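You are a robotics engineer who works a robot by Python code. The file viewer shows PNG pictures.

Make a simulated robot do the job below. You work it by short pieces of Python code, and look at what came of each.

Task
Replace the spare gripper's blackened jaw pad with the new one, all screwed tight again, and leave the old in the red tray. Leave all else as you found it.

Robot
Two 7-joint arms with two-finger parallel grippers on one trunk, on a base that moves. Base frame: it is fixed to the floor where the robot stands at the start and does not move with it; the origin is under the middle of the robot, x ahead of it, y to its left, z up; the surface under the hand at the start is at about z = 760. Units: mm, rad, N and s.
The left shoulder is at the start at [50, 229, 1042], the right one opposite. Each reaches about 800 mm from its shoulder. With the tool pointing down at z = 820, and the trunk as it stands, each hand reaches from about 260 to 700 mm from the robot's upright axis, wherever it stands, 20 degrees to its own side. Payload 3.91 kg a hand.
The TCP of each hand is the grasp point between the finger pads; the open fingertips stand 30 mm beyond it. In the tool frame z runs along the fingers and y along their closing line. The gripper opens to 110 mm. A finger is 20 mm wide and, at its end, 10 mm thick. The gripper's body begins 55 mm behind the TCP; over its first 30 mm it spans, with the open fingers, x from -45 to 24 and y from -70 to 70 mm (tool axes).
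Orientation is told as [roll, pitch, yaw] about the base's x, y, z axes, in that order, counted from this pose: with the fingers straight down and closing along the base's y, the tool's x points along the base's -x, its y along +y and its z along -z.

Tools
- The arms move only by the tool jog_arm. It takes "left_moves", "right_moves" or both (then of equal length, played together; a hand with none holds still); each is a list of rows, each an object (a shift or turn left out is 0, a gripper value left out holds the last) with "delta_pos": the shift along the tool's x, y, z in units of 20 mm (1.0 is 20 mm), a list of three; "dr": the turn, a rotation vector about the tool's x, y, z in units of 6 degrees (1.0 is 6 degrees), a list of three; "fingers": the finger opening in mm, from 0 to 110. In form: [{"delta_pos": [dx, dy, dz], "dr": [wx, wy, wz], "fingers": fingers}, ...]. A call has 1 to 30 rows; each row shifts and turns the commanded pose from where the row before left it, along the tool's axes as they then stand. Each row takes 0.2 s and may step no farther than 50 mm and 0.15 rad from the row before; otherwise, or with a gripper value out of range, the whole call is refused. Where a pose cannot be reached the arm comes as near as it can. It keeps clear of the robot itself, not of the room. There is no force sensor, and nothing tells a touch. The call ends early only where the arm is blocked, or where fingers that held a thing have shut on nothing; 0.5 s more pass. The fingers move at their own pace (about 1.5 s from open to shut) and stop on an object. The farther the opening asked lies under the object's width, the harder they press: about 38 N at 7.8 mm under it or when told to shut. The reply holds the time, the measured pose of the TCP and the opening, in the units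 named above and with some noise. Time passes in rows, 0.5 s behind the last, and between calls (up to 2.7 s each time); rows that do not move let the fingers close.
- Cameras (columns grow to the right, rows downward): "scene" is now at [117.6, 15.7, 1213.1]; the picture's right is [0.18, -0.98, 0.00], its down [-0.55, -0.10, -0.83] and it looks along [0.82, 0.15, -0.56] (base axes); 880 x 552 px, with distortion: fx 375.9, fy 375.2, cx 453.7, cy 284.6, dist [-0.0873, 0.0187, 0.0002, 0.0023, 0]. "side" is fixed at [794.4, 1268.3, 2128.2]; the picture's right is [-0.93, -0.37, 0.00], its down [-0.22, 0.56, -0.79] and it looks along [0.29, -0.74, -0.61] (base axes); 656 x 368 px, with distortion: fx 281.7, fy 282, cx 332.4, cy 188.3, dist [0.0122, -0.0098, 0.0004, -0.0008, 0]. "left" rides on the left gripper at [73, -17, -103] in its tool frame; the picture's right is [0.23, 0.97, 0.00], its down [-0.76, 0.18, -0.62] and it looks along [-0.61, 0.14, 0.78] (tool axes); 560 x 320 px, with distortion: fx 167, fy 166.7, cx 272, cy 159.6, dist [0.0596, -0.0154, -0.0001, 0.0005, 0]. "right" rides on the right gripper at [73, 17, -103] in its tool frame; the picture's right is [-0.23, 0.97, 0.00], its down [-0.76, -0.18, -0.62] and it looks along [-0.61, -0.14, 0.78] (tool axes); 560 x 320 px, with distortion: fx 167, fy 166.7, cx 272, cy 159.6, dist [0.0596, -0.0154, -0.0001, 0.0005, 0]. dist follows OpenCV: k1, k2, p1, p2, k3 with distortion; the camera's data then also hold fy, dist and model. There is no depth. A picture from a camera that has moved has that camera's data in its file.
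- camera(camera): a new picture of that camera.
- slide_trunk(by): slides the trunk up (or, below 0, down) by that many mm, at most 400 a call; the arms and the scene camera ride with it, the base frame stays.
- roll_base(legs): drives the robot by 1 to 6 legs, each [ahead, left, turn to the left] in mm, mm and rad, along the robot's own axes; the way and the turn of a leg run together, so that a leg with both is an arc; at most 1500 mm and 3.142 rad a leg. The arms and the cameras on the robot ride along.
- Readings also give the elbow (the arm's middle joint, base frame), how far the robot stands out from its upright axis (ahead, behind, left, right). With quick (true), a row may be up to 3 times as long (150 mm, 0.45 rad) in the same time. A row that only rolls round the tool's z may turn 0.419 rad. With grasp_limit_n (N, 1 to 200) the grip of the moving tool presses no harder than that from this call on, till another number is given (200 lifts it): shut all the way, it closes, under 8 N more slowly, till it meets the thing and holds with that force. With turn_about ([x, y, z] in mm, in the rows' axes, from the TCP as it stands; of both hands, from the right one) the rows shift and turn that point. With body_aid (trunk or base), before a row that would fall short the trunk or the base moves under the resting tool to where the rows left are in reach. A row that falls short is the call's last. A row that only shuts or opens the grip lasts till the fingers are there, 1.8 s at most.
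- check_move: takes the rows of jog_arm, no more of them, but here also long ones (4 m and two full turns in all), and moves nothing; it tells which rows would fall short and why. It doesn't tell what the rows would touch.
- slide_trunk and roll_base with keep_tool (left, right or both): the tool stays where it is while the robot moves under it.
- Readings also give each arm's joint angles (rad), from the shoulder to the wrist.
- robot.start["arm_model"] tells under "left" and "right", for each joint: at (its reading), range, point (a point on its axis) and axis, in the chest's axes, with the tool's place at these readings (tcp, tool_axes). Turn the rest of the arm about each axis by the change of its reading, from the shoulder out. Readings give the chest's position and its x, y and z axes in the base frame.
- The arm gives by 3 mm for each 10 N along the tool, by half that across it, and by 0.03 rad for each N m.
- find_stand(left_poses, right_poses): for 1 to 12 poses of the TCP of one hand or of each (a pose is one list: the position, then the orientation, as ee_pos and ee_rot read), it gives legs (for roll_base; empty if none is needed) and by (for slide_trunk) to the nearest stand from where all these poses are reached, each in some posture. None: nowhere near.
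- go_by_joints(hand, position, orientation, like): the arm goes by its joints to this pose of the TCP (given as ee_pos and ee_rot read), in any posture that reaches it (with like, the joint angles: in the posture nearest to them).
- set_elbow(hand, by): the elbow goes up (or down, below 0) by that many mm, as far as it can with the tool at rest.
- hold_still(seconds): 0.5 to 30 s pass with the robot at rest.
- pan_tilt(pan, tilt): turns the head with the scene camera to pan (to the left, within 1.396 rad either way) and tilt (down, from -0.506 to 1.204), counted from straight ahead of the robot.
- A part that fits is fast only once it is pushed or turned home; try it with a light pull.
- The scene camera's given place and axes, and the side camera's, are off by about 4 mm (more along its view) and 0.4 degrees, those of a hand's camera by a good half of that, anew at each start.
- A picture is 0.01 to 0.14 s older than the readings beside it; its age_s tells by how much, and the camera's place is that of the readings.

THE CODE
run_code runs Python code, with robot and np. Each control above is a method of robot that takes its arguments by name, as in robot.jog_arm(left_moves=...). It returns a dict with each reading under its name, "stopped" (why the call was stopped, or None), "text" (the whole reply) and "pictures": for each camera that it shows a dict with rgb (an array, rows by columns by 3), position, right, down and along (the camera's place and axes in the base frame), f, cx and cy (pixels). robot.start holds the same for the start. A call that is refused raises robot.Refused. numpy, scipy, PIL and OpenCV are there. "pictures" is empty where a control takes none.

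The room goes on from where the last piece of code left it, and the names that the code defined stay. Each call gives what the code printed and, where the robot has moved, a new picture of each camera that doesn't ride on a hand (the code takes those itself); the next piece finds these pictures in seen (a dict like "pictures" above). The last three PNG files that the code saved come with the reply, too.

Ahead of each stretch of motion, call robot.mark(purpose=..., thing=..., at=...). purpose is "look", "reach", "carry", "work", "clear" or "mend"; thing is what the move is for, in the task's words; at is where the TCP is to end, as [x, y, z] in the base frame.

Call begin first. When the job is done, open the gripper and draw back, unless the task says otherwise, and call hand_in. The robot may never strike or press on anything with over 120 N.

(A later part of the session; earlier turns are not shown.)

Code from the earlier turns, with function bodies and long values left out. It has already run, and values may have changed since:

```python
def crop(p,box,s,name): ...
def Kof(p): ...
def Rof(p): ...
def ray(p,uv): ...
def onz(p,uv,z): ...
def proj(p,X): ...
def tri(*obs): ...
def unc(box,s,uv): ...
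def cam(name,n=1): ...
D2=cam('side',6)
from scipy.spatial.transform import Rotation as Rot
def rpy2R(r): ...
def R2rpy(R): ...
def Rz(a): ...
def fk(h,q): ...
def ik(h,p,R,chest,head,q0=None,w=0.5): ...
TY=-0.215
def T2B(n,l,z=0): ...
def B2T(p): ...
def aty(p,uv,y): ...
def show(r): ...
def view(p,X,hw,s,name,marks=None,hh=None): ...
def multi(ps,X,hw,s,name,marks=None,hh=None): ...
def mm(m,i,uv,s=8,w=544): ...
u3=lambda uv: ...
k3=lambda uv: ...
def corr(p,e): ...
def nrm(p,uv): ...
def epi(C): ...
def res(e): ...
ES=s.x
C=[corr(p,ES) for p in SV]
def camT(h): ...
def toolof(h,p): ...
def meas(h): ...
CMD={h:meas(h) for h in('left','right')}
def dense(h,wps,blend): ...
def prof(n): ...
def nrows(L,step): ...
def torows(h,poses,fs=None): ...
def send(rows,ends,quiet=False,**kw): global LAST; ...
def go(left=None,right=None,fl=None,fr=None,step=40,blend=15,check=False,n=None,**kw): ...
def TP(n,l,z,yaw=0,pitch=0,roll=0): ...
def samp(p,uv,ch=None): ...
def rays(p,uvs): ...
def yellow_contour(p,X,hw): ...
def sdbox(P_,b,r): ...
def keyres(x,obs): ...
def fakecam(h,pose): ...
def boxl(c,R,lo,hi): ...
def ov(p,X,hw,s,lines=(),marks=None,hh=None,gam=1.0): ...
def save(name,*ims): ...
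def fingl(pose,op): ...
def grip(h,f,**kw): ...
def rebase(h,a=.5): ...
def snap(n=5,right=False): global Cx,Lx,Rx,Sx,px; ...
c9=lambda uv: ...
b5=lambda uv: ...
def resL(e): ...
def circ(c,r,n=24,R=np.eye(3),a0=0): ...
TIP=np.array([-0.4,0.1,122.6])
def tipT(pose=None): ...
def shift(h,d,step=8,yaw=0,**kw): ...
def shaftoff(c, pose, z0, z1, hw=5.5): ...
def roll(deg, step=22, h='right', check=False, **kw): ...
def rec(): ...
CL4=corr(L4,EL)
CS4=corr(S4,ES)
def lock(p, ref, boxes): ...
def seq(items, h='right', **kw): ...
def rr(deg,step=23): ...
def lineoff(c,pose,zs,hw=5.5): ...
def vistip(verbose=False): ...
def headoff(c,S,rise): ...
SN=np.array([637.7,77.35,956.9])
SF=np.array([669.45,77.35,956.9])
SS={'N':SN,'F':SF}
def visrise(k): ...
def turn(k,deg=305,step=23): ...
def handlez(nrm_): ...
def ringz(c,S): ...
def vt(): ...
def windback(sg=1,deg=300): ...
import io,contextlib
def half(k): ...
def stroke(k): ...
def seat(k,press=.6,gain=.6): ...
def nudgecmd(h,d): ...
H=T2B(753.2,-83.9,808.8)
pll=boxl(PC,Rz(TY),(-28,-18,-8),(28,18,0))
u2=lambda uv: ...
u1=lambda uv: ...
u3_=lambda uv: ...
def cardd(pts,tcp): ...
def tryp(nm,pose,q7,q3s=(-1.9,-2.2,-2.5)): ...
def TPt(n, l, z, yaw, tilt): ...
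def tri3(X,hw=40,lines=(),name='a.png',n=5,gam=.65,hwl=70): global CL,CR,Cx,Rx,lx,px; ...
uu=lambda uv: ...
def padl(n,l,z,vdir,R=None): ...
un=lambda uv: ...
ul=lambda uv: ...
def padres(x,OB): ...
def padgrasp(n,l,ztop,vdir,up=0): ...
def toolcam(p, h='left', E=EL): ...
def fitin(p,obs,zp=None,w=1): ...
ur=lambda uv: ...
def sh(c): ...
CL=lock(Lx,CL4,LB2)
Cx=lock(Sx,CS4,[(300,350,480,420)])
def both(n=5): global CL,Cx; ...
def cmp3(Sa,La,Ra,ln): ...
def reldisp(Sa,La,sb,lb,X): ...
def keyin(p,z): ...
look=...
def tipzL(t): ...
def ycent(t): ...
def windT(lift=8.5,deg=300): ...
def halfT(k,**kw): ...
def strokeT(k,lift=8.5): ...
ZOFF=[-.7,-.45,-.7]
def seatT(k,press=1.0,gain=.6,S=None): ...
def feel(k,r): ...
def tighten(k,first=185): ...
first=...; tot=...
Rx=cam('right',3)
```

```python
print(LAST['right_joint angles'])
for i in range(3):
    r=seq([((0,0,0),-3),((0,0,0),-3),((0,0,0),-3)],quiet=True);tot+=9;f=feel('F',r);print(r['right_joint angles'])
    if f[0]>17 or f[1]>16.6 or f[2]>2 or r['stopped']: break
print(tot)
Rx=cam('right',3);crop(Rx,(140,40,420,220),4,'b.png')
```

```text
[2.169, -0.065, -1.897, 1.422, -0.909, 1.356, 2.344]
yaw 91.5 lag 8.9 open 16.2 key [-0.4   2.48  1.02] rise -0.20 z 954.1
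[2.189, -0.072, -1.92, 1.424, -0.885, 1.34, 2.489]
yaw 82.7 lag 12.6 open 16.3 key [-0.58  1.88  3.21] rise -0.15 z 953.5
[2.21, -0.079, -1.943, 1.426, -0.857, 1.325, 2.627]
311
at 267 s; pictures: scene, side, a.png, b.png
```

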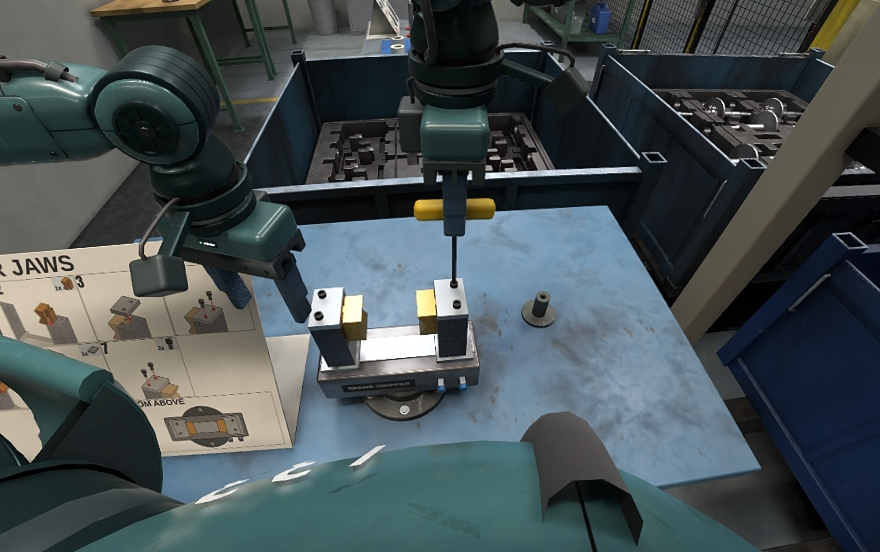

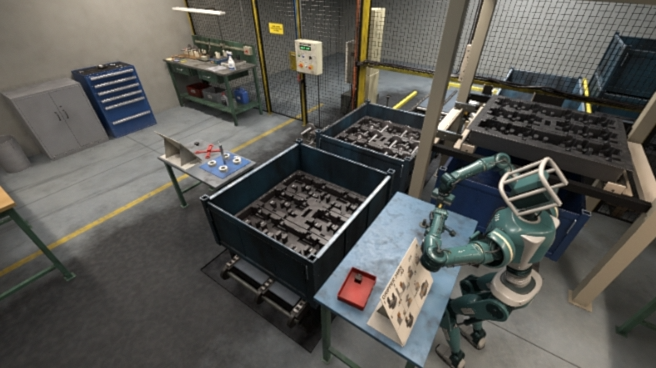

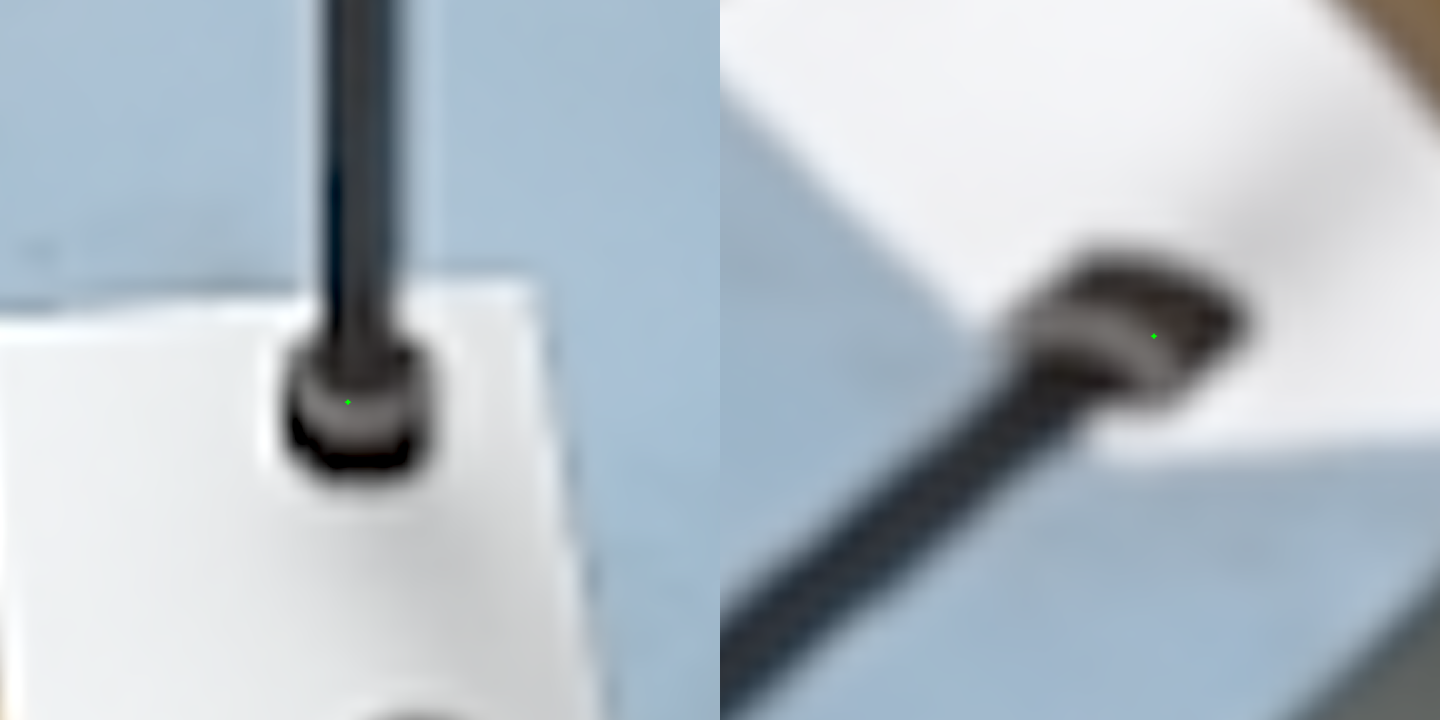

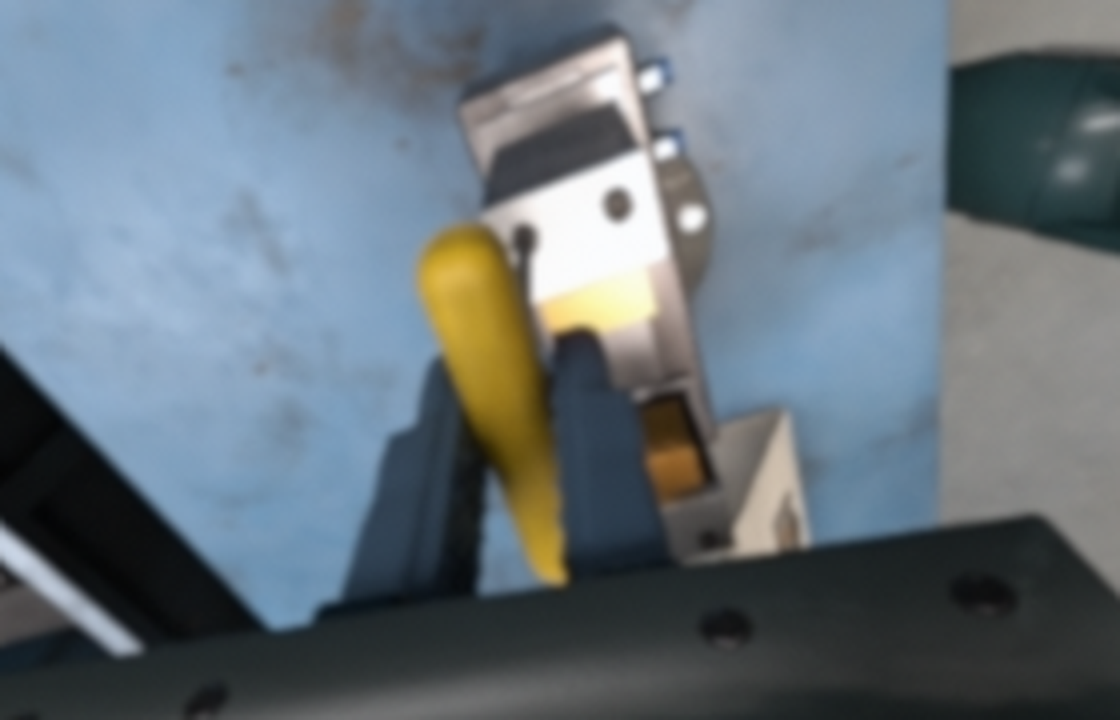

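```python
for i in range(2):
    r=seq([((0,0,0),-3),((0,0,0),-3),((0,0,0),-2)],quiet=True);tot+=8;f=feel('F',r);print(r['right_joint angles'])
    if f[0]>24 or f[1]>17.0 or f[2]>7 or r['stopped']: break
print(tot)
Rx=cam('right',3);crop(Rx,(140,40,420,220),4,'b.png')
```

```text
yaw 75.0 lag 16.9 open 16.8 key [-0.77  1.99  4.15] rise -0.05 z 953.5
[2.225, -0.084, -1.963, 1.426, -0.833, 1.311, 2.749]
yaw 67.4 lag 24.2 open 16.8 key [-0.79  2.08  4.59] rise -0.20 z 953.9
[2.241, -0.091, -1.983, 1.424, -0.808, 1.297, 2.868]
327
at 269 s; pictures: scene, side, a.png, b.png
```

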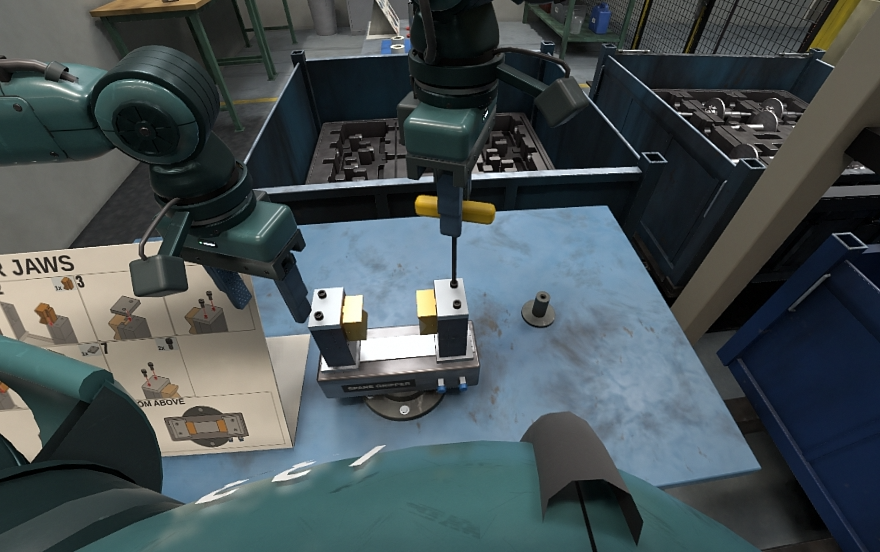

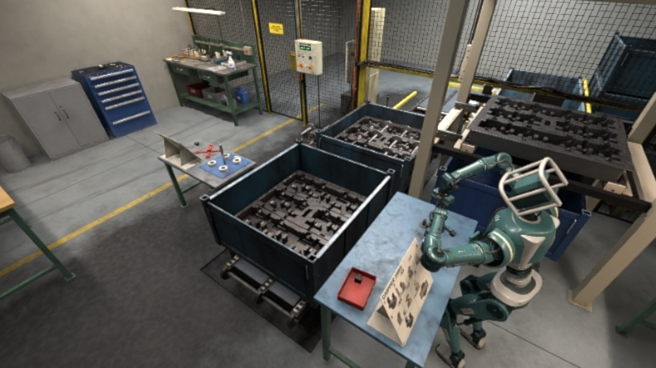

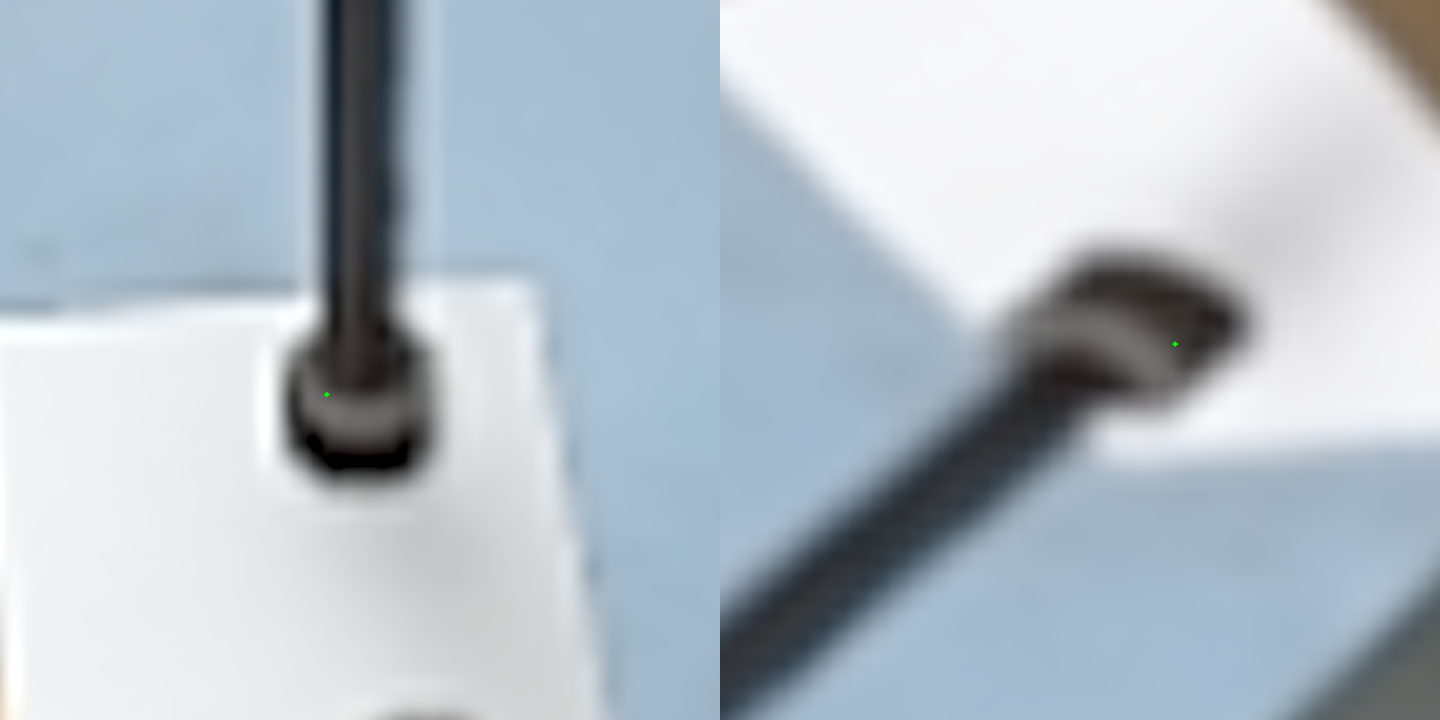

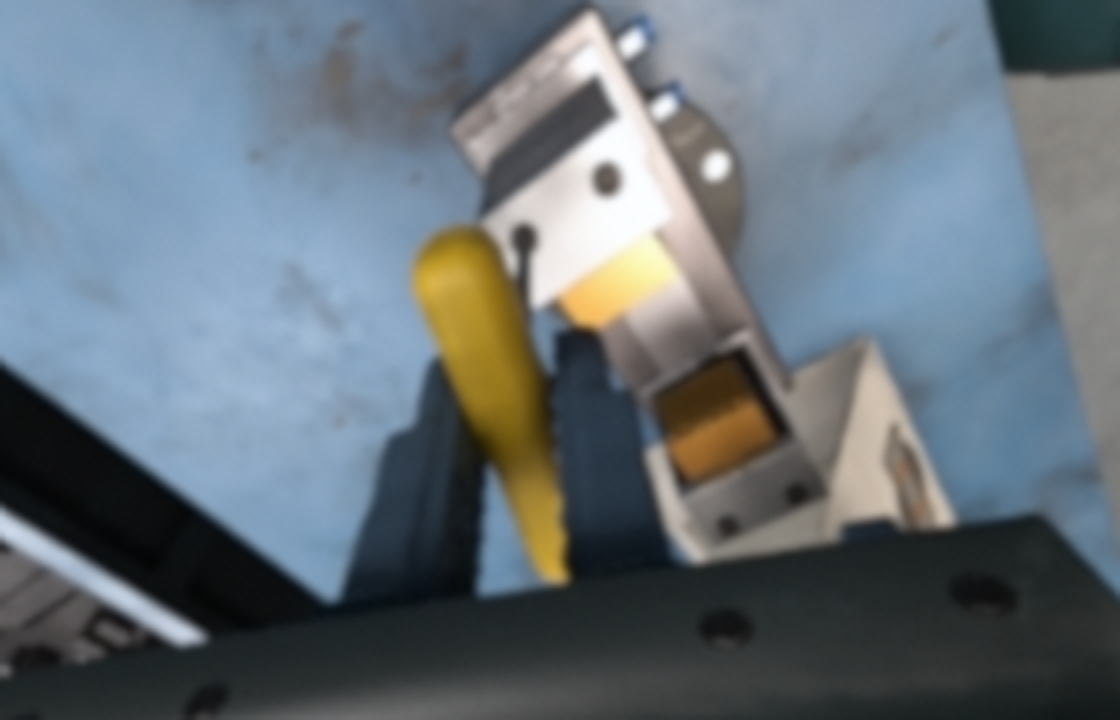

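```python
robot.mark(purpose='work',thing='near screw: tighten',at=[float(x) for x in T2B(637.7,77.3,1076)])
r=seq([((0,0,0),4),((0,0,0),3),((0,0,4),1),((0,0,6),0),((-5,0,2),8),((-16,0,0),8),((-11.1,-.3,-1),8)]+rr(295))
look(SN,hw=36,extra=pll);print(keyin(cam('right',2),-9.5)[1]);d=vistip()
```

```text
right T [ 638.53   77.81 1084.45] err [ 0.68  0.19 -4.81] rerr(mrad) [-2.92  3.92 -1.25] yaw 32.9 open 16.6 q [1.758, 0.01, -1.37, 1.559, -1.381, 1.777, -2.487] elbow [ 522. -192. 1212.] chest z 1151.4 t 273.6
tip [638.33  77.75 961.85] cmd [638.13  77.92 966.66] rise N 0.60 F -0.20
[-0.45  2.05  2.87]
visual offset [-1.32 -0.2 ] slope -0.005 55 15 vis tip [637.01  77.55 961.85]
at 274 s; pictures: scene, side, a.png
```

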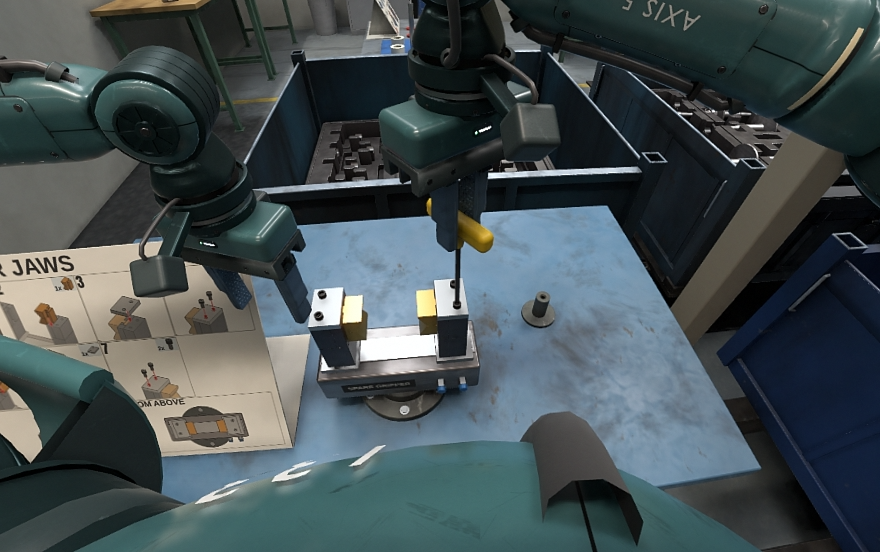

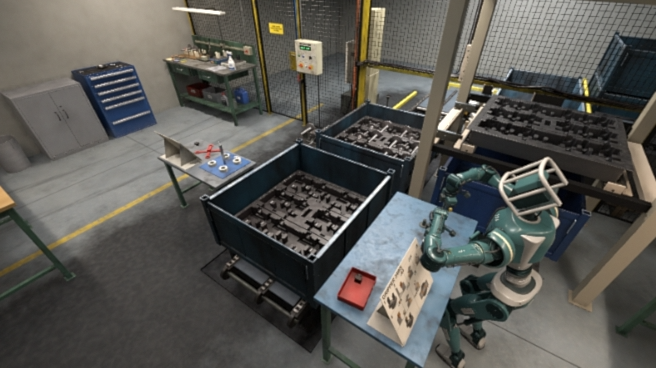

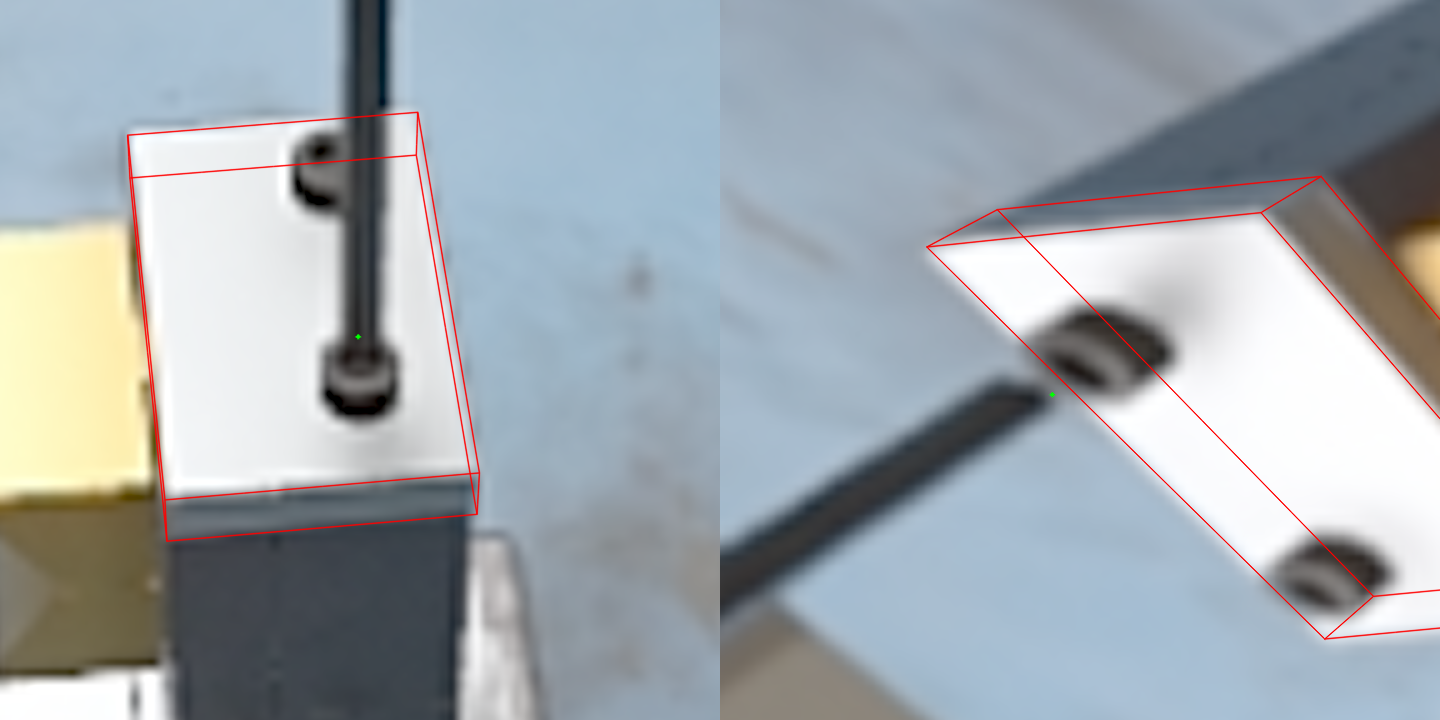

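```python
ZOFF+=[-4.3,-4.3]
if seatT('N',press=1.3,S=np.array([637.5,77.55,956.9]))<1.9:
    f0=feel('N',LAST)
    r=seq([((0,0,-a/360),-a) for a in [8,16]+[22]*9+[18,14,10,6]],quiet=True);tot=270;f=feel('N',r)
    for st in (20,14,10,7,6):
        if f[0]>19 or f[1]>17.2 or f[2]>6 or r['stopped']: break
        r=seq([((0,0,0),-st*a) for a in(.35,.4,.25)],quiet=True);tot+=st;f=feel('N',r)
    print(tot,r['right_joint angles'])
Rx=cam('right',3);crop(Rx,(140,40,420,220),4,'b.png')
```

```text
visual offset [-1.32 -0.2 ] slope -0.005 55 15 vis tip [637.01  77.55 961.85]
tip [639.82  77.9  955.82] cmd [638.42  77.92 957.84] rise N 0.65 F -0.10
visual offset [-2.46 -0.22] slope -0.005 54 14 vis tip [637.35  77.68 955.82]
SEATED: depth left -0.44 from [637.01  77.55 962.19] to [637.35  77.68 954.23] readings z 961.9 955.8 handle-rise 1072.77
yaw 32.6 lag -6.3 open 16.6 key [-0.5   2.05  2.79] rise 0.65 z 955.8
yaw 123.1 lag 2.0 open 16.5 key [-0.05  2.35  2.58] rise -0.25 z 954.5
yaw 103.1 lag 2.0 open 16.5 key [0.44 3.08 0.93] rise -0.05 z 953.5
yaw 89.4 lag 7.6 open 16.5 key [0.08 2.58 1.64] rise -0.15 z 954.7
yaw 79.8 lag 13.5 open 16.6 key [-0.05  1.93  3.69] rise -0.20 z 953.7
yaw 73.1 lag 18.8 open 16.6 key [-0.1   2.01  4.31] rise -0.15 z 955.1
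yaw 67.0 lag 17.3 open 17.1 key [-0.28  2.    4.66] rise 0.00 z 953.8
327 [2.288, -0.04, -1.963, 1.574, -0.806, 1.25, 2.95]
at 282 s; pictures: scene, side, a.png, b.png
```

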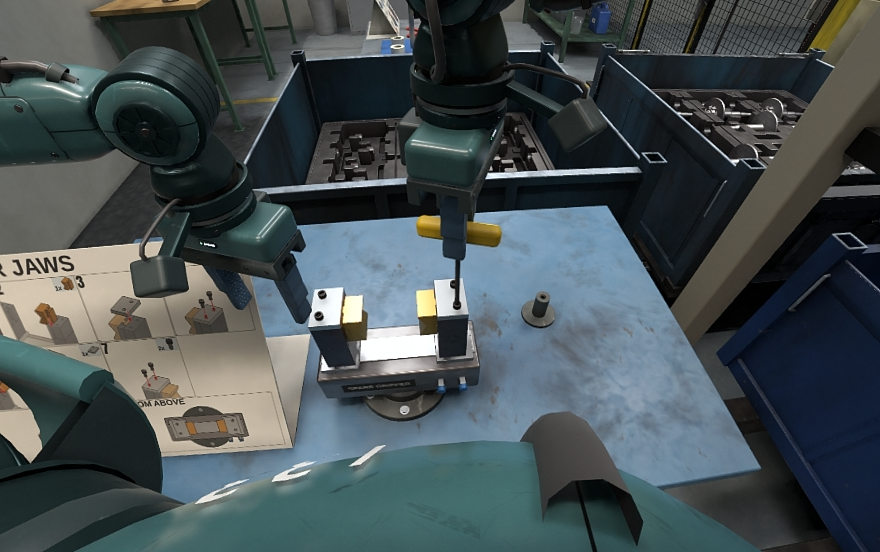

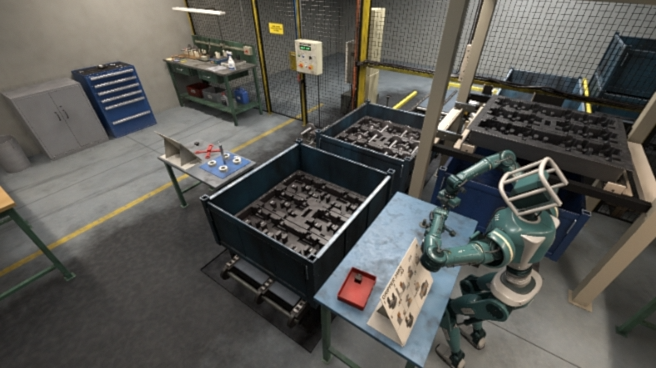

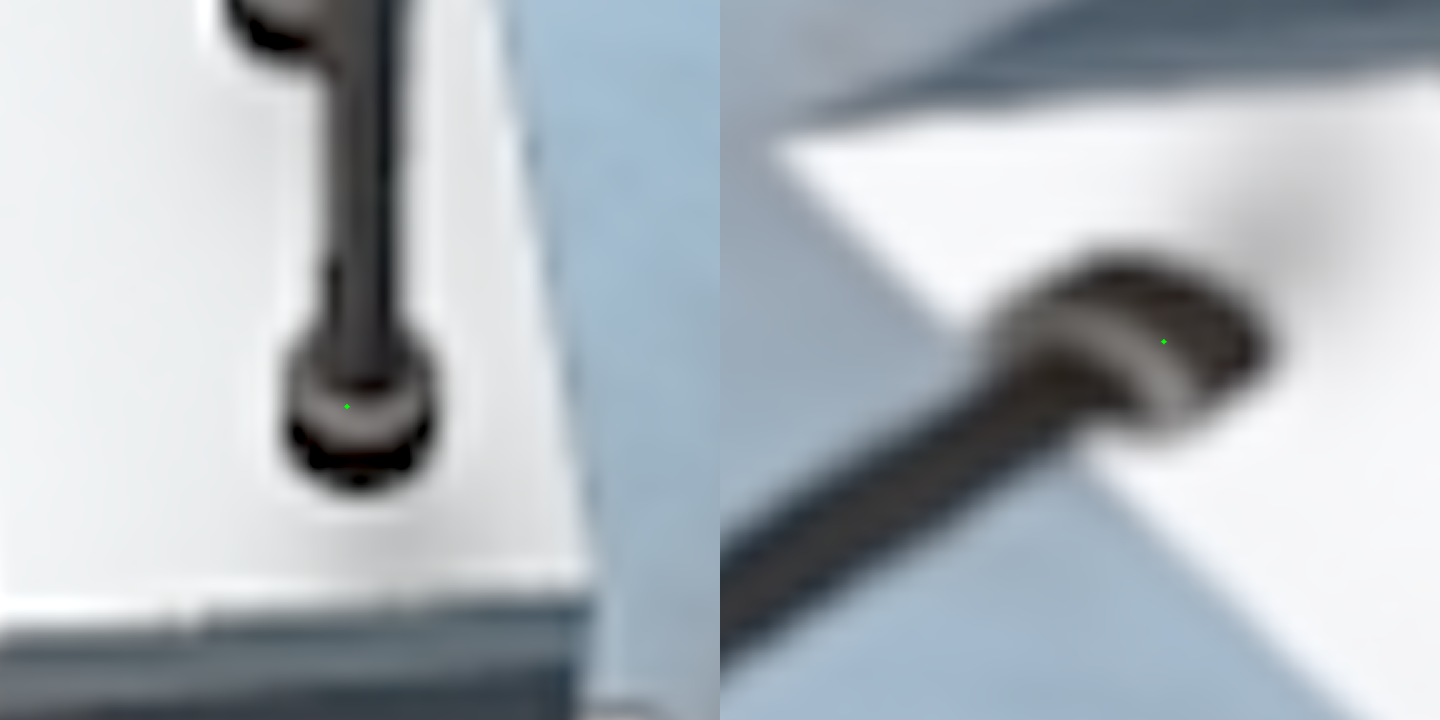

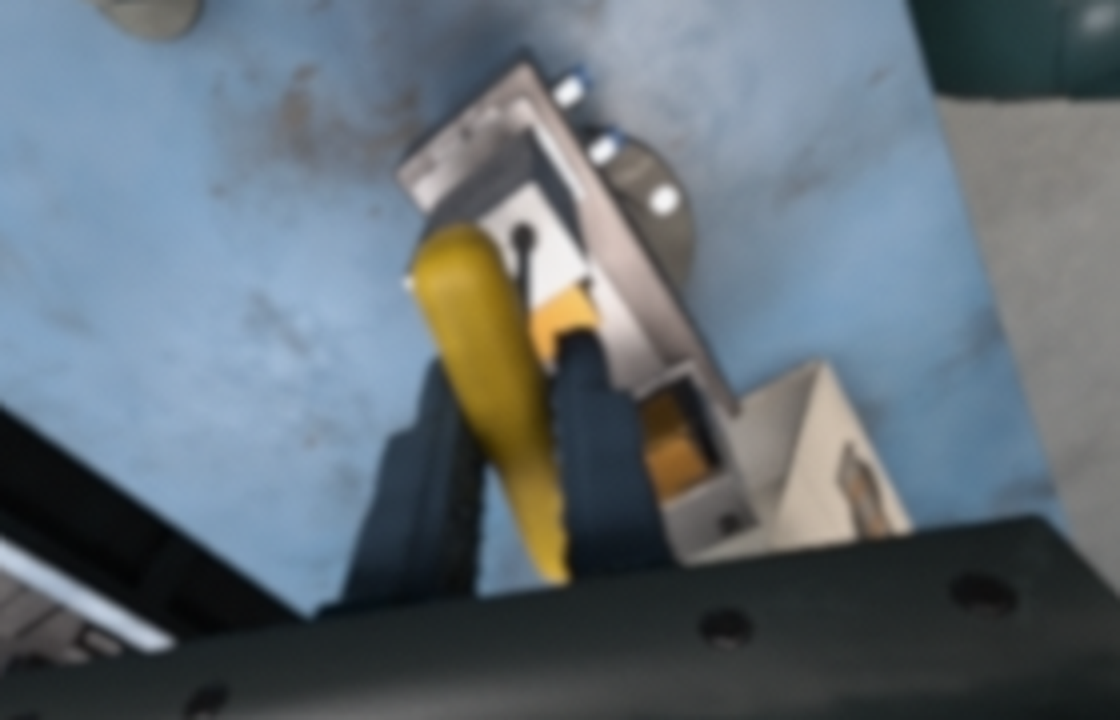

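```python
robot.mark(purpose='carry',thing='hex key back to its stand',at=[float(x) for x in T2B(753.2,-83.8,888)])
r=seq([((0,0,0),3),((0,0,0),2),((0,0,4),1),((0,0,8),0),((0,0,10),0)])
nudgecmd('right',(0,0,-4.3))
w=[TP(700,0,1100,-205),TP(752,-78,1030,-130),TP(754.2,-81.8,965,-98),TP(754.2,-81.8,943,-93)]
go(right=w,step=48,blend=10,check=True)
r=go(right=w,step=48,blend=10)
RISE={'N':0.,'F':0.}
look(SF,None,n=6);S_fin,L_fin=Cx,CL
cmp3(CS4,CL4,None,pll)
Rx=cam('right',4);t=px[0]+px[1]@TIP
save('c.png',ov(Cx,H,18,20,circ(H,4)+circ(H,12)+[(H,H+[0,0,40])],[t],gam=.6),ov(Rx,H,24,15,circ(H,4)+circ(H,12),[t],gam=.6))
```

```text
right T [ 639.35   76.82 1098.12] err [ 1.21 -0.8  -3.57] rerr(mrad) [ 1.55 -0.47 -2.61] yaw 71.9 open 16.4 q [2.3, -0.026, -1.923, 1.545, -0.799, 1.309, 2.861] elbow [ 461. -155. 1351.] chest z 1151.6 t 283.8
25 every row is in reach
right T [754.96 -82.07 944.1 ] err [ 0.76 -0.27  1.1 ] rerr(mrad) [ 3.58  2.84 -5.28] yaw -93.3 open 16.4 q [1.674, 0.19, -1.799, 1.215, -1.398, 1.415, -0.871] elbow [ 505. -243. 1179.] chest z 1151.0 t 289.2
tip [754.69 -82.04 821.5 ] cmd [754.28 -82.2  820.4 ] rise N -0.25 F -0.40
origin (525, 278) scale 20 w 720
origin (248, 73) scale 15 w 720
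at 289 s; pictures: scene, side, a.png, b.png, c.png
```

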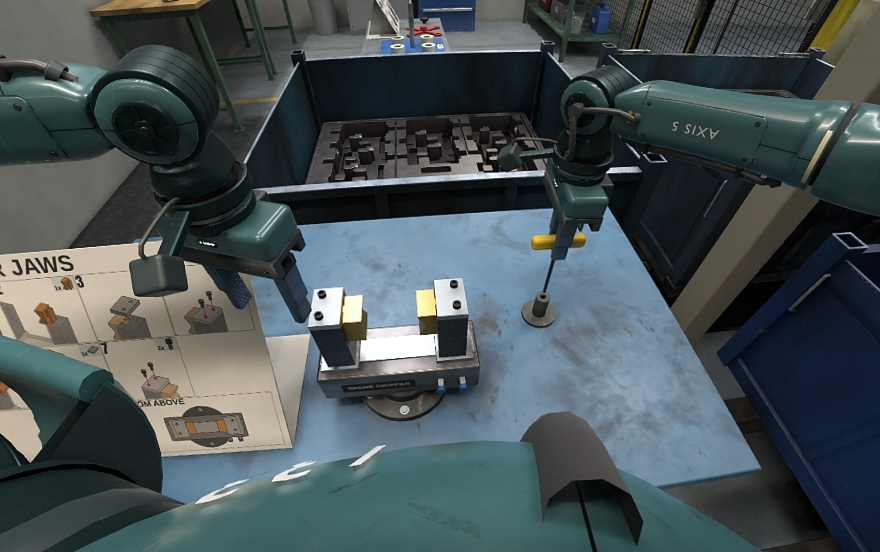

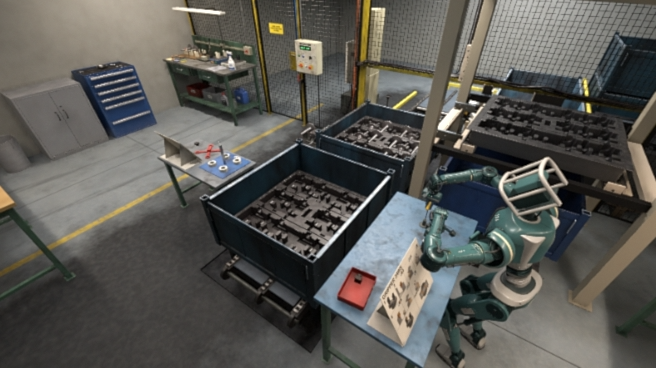

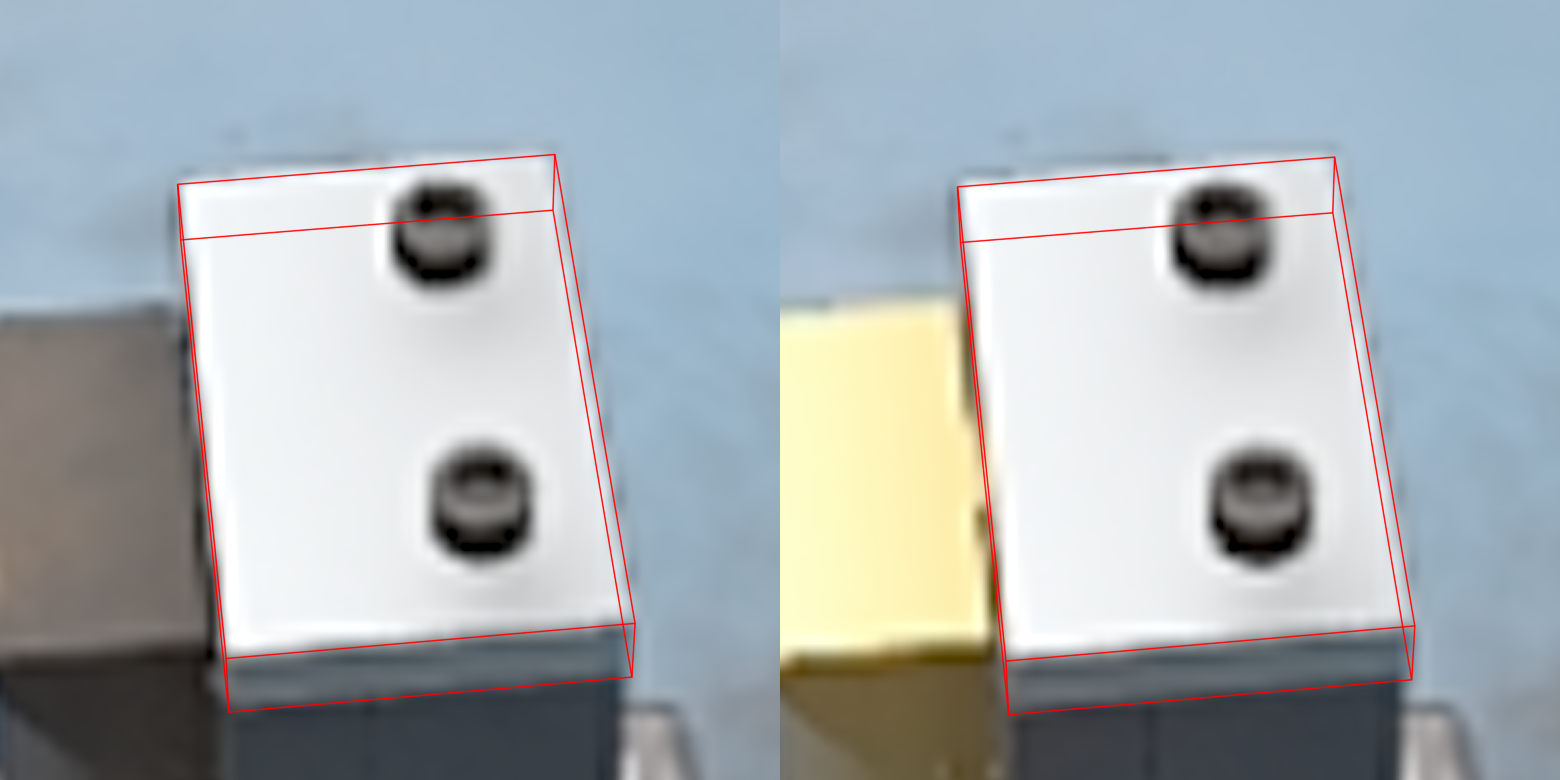

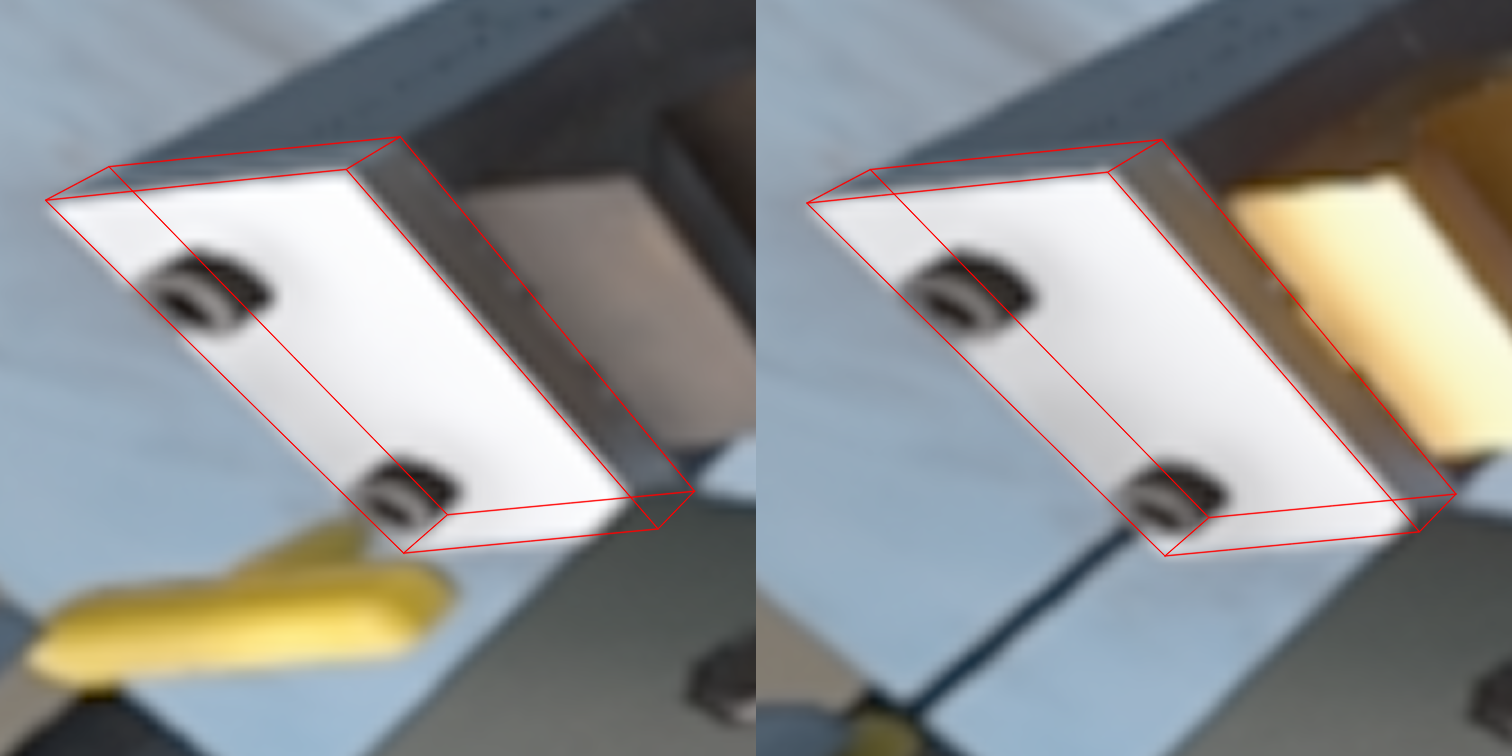

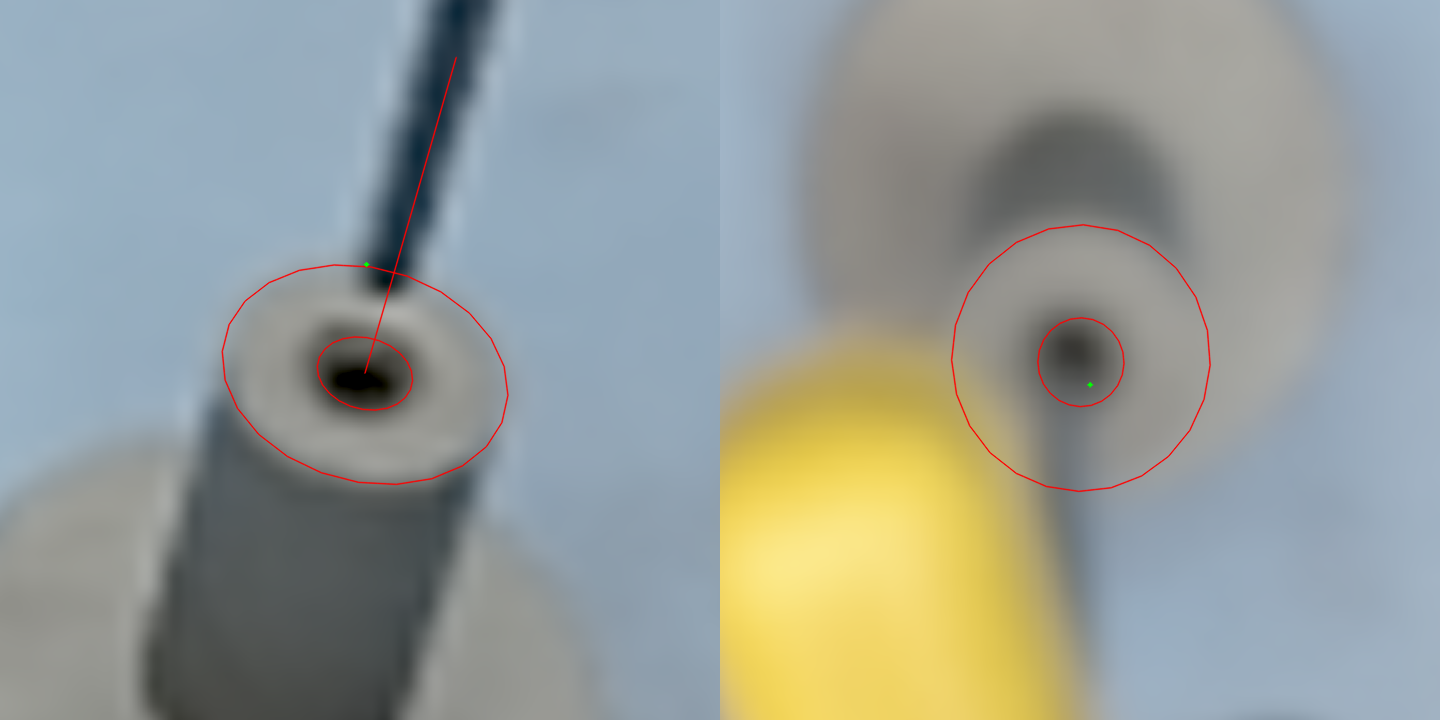

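```python
r=seq([((0,0,-4),0),((0,0,-7),0),((0,0,-6),0),((0,0,-5),0)])
z=tipT()[2];print(z)
if z<803:
    r=seq([((0,0,-8),0),((0,0,-12),0),((0,0,-10),0),((0,0,-4.5),0)])
    if tipT()[2]<768:
        robot.mark(purpose='clear',thing='hex key and spare gripper',at=[float(x) for x in T2B(660,-120,1110)])
        r=grip('right',44,quiet=True)
        r=go(right=[TP(754.2,-81.8,965,-93),TP(660,-120,1110,-80)],left=[TP(634,277,1080,-20),TP(620,277,1140,-20)],fr=80,fl=80,step=40,blend=15)
Sf=cam('scene',5);Df=cam('side',5)
save('a.png',ov(D2,[850,150,800],95,4),ov(Df,[850,150,800],95,4))
save('b.png',ov(C[3],T2B(680,100,880),190,2,hh=130),ov(corr(Sf,ES),T2B(680,100,880),190,2,hh=130))
crop(Sf,(290,240,600,430),4,'c.png')
```

```text
right T [754.37 -81.89 922.01] err [ 0.17 -0.09  1.01] rerr(mrad) [-1.47  4.92 -7.13] yaw -93.4 open 16.4 q [1.639, 0.183, -1.815, 1.206, -1.422, 1.382, -0.867] elbow [ 509. -243. 1165.] chest z 1151.0 t 290.4
799.413896931573
right T [753.55 -82.21 887.7 ] err [-0.65 -0.41  1.2 ] rerr(mrad) [-0.21  3.85 -8.71] yaw -93.5 open 16.4 q [1.58, 0.171, -1.84, 1.182, -1.457, 1.33, -0.873] elbow [ 508. -239. 1149.] chest z 1151.0 t 291.5
left T [ 620.51  277.59 1140.8 ] err [0.51 0.59 0.8 ] rerr(mrad) [ 3.07 -3.   -0.42] yaw -20.0 open 79.4 q [2.545, 1.194, -1.92, 2.271, 2.196, -1.784, 1.093] elbow [ 565.  568. 1256.] chest z 1151.0 t 294.3
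right T [ 658.44 -120.03 1110.5 ] err [-1.56 -0.03  0.5 ] rerr(mrad) [ 4.24  2.81 -5.58] yaw -80.3 open 80.2 q [1.967, 0.49, -1.63, 1.595, -1.213, 1.689, -0.981] elbow [ 430. -313. 1257.] chest z 1151.0 t 294.3
origin (299, 164) scale 4 w 760
origin (299, 164) scale 4 w 760
origin (246, 185) scale 2 w 760
origin (246, 185) scale 2 w 760
at 294 s; pictures: scene, side, a.png, b.png, c.png
```

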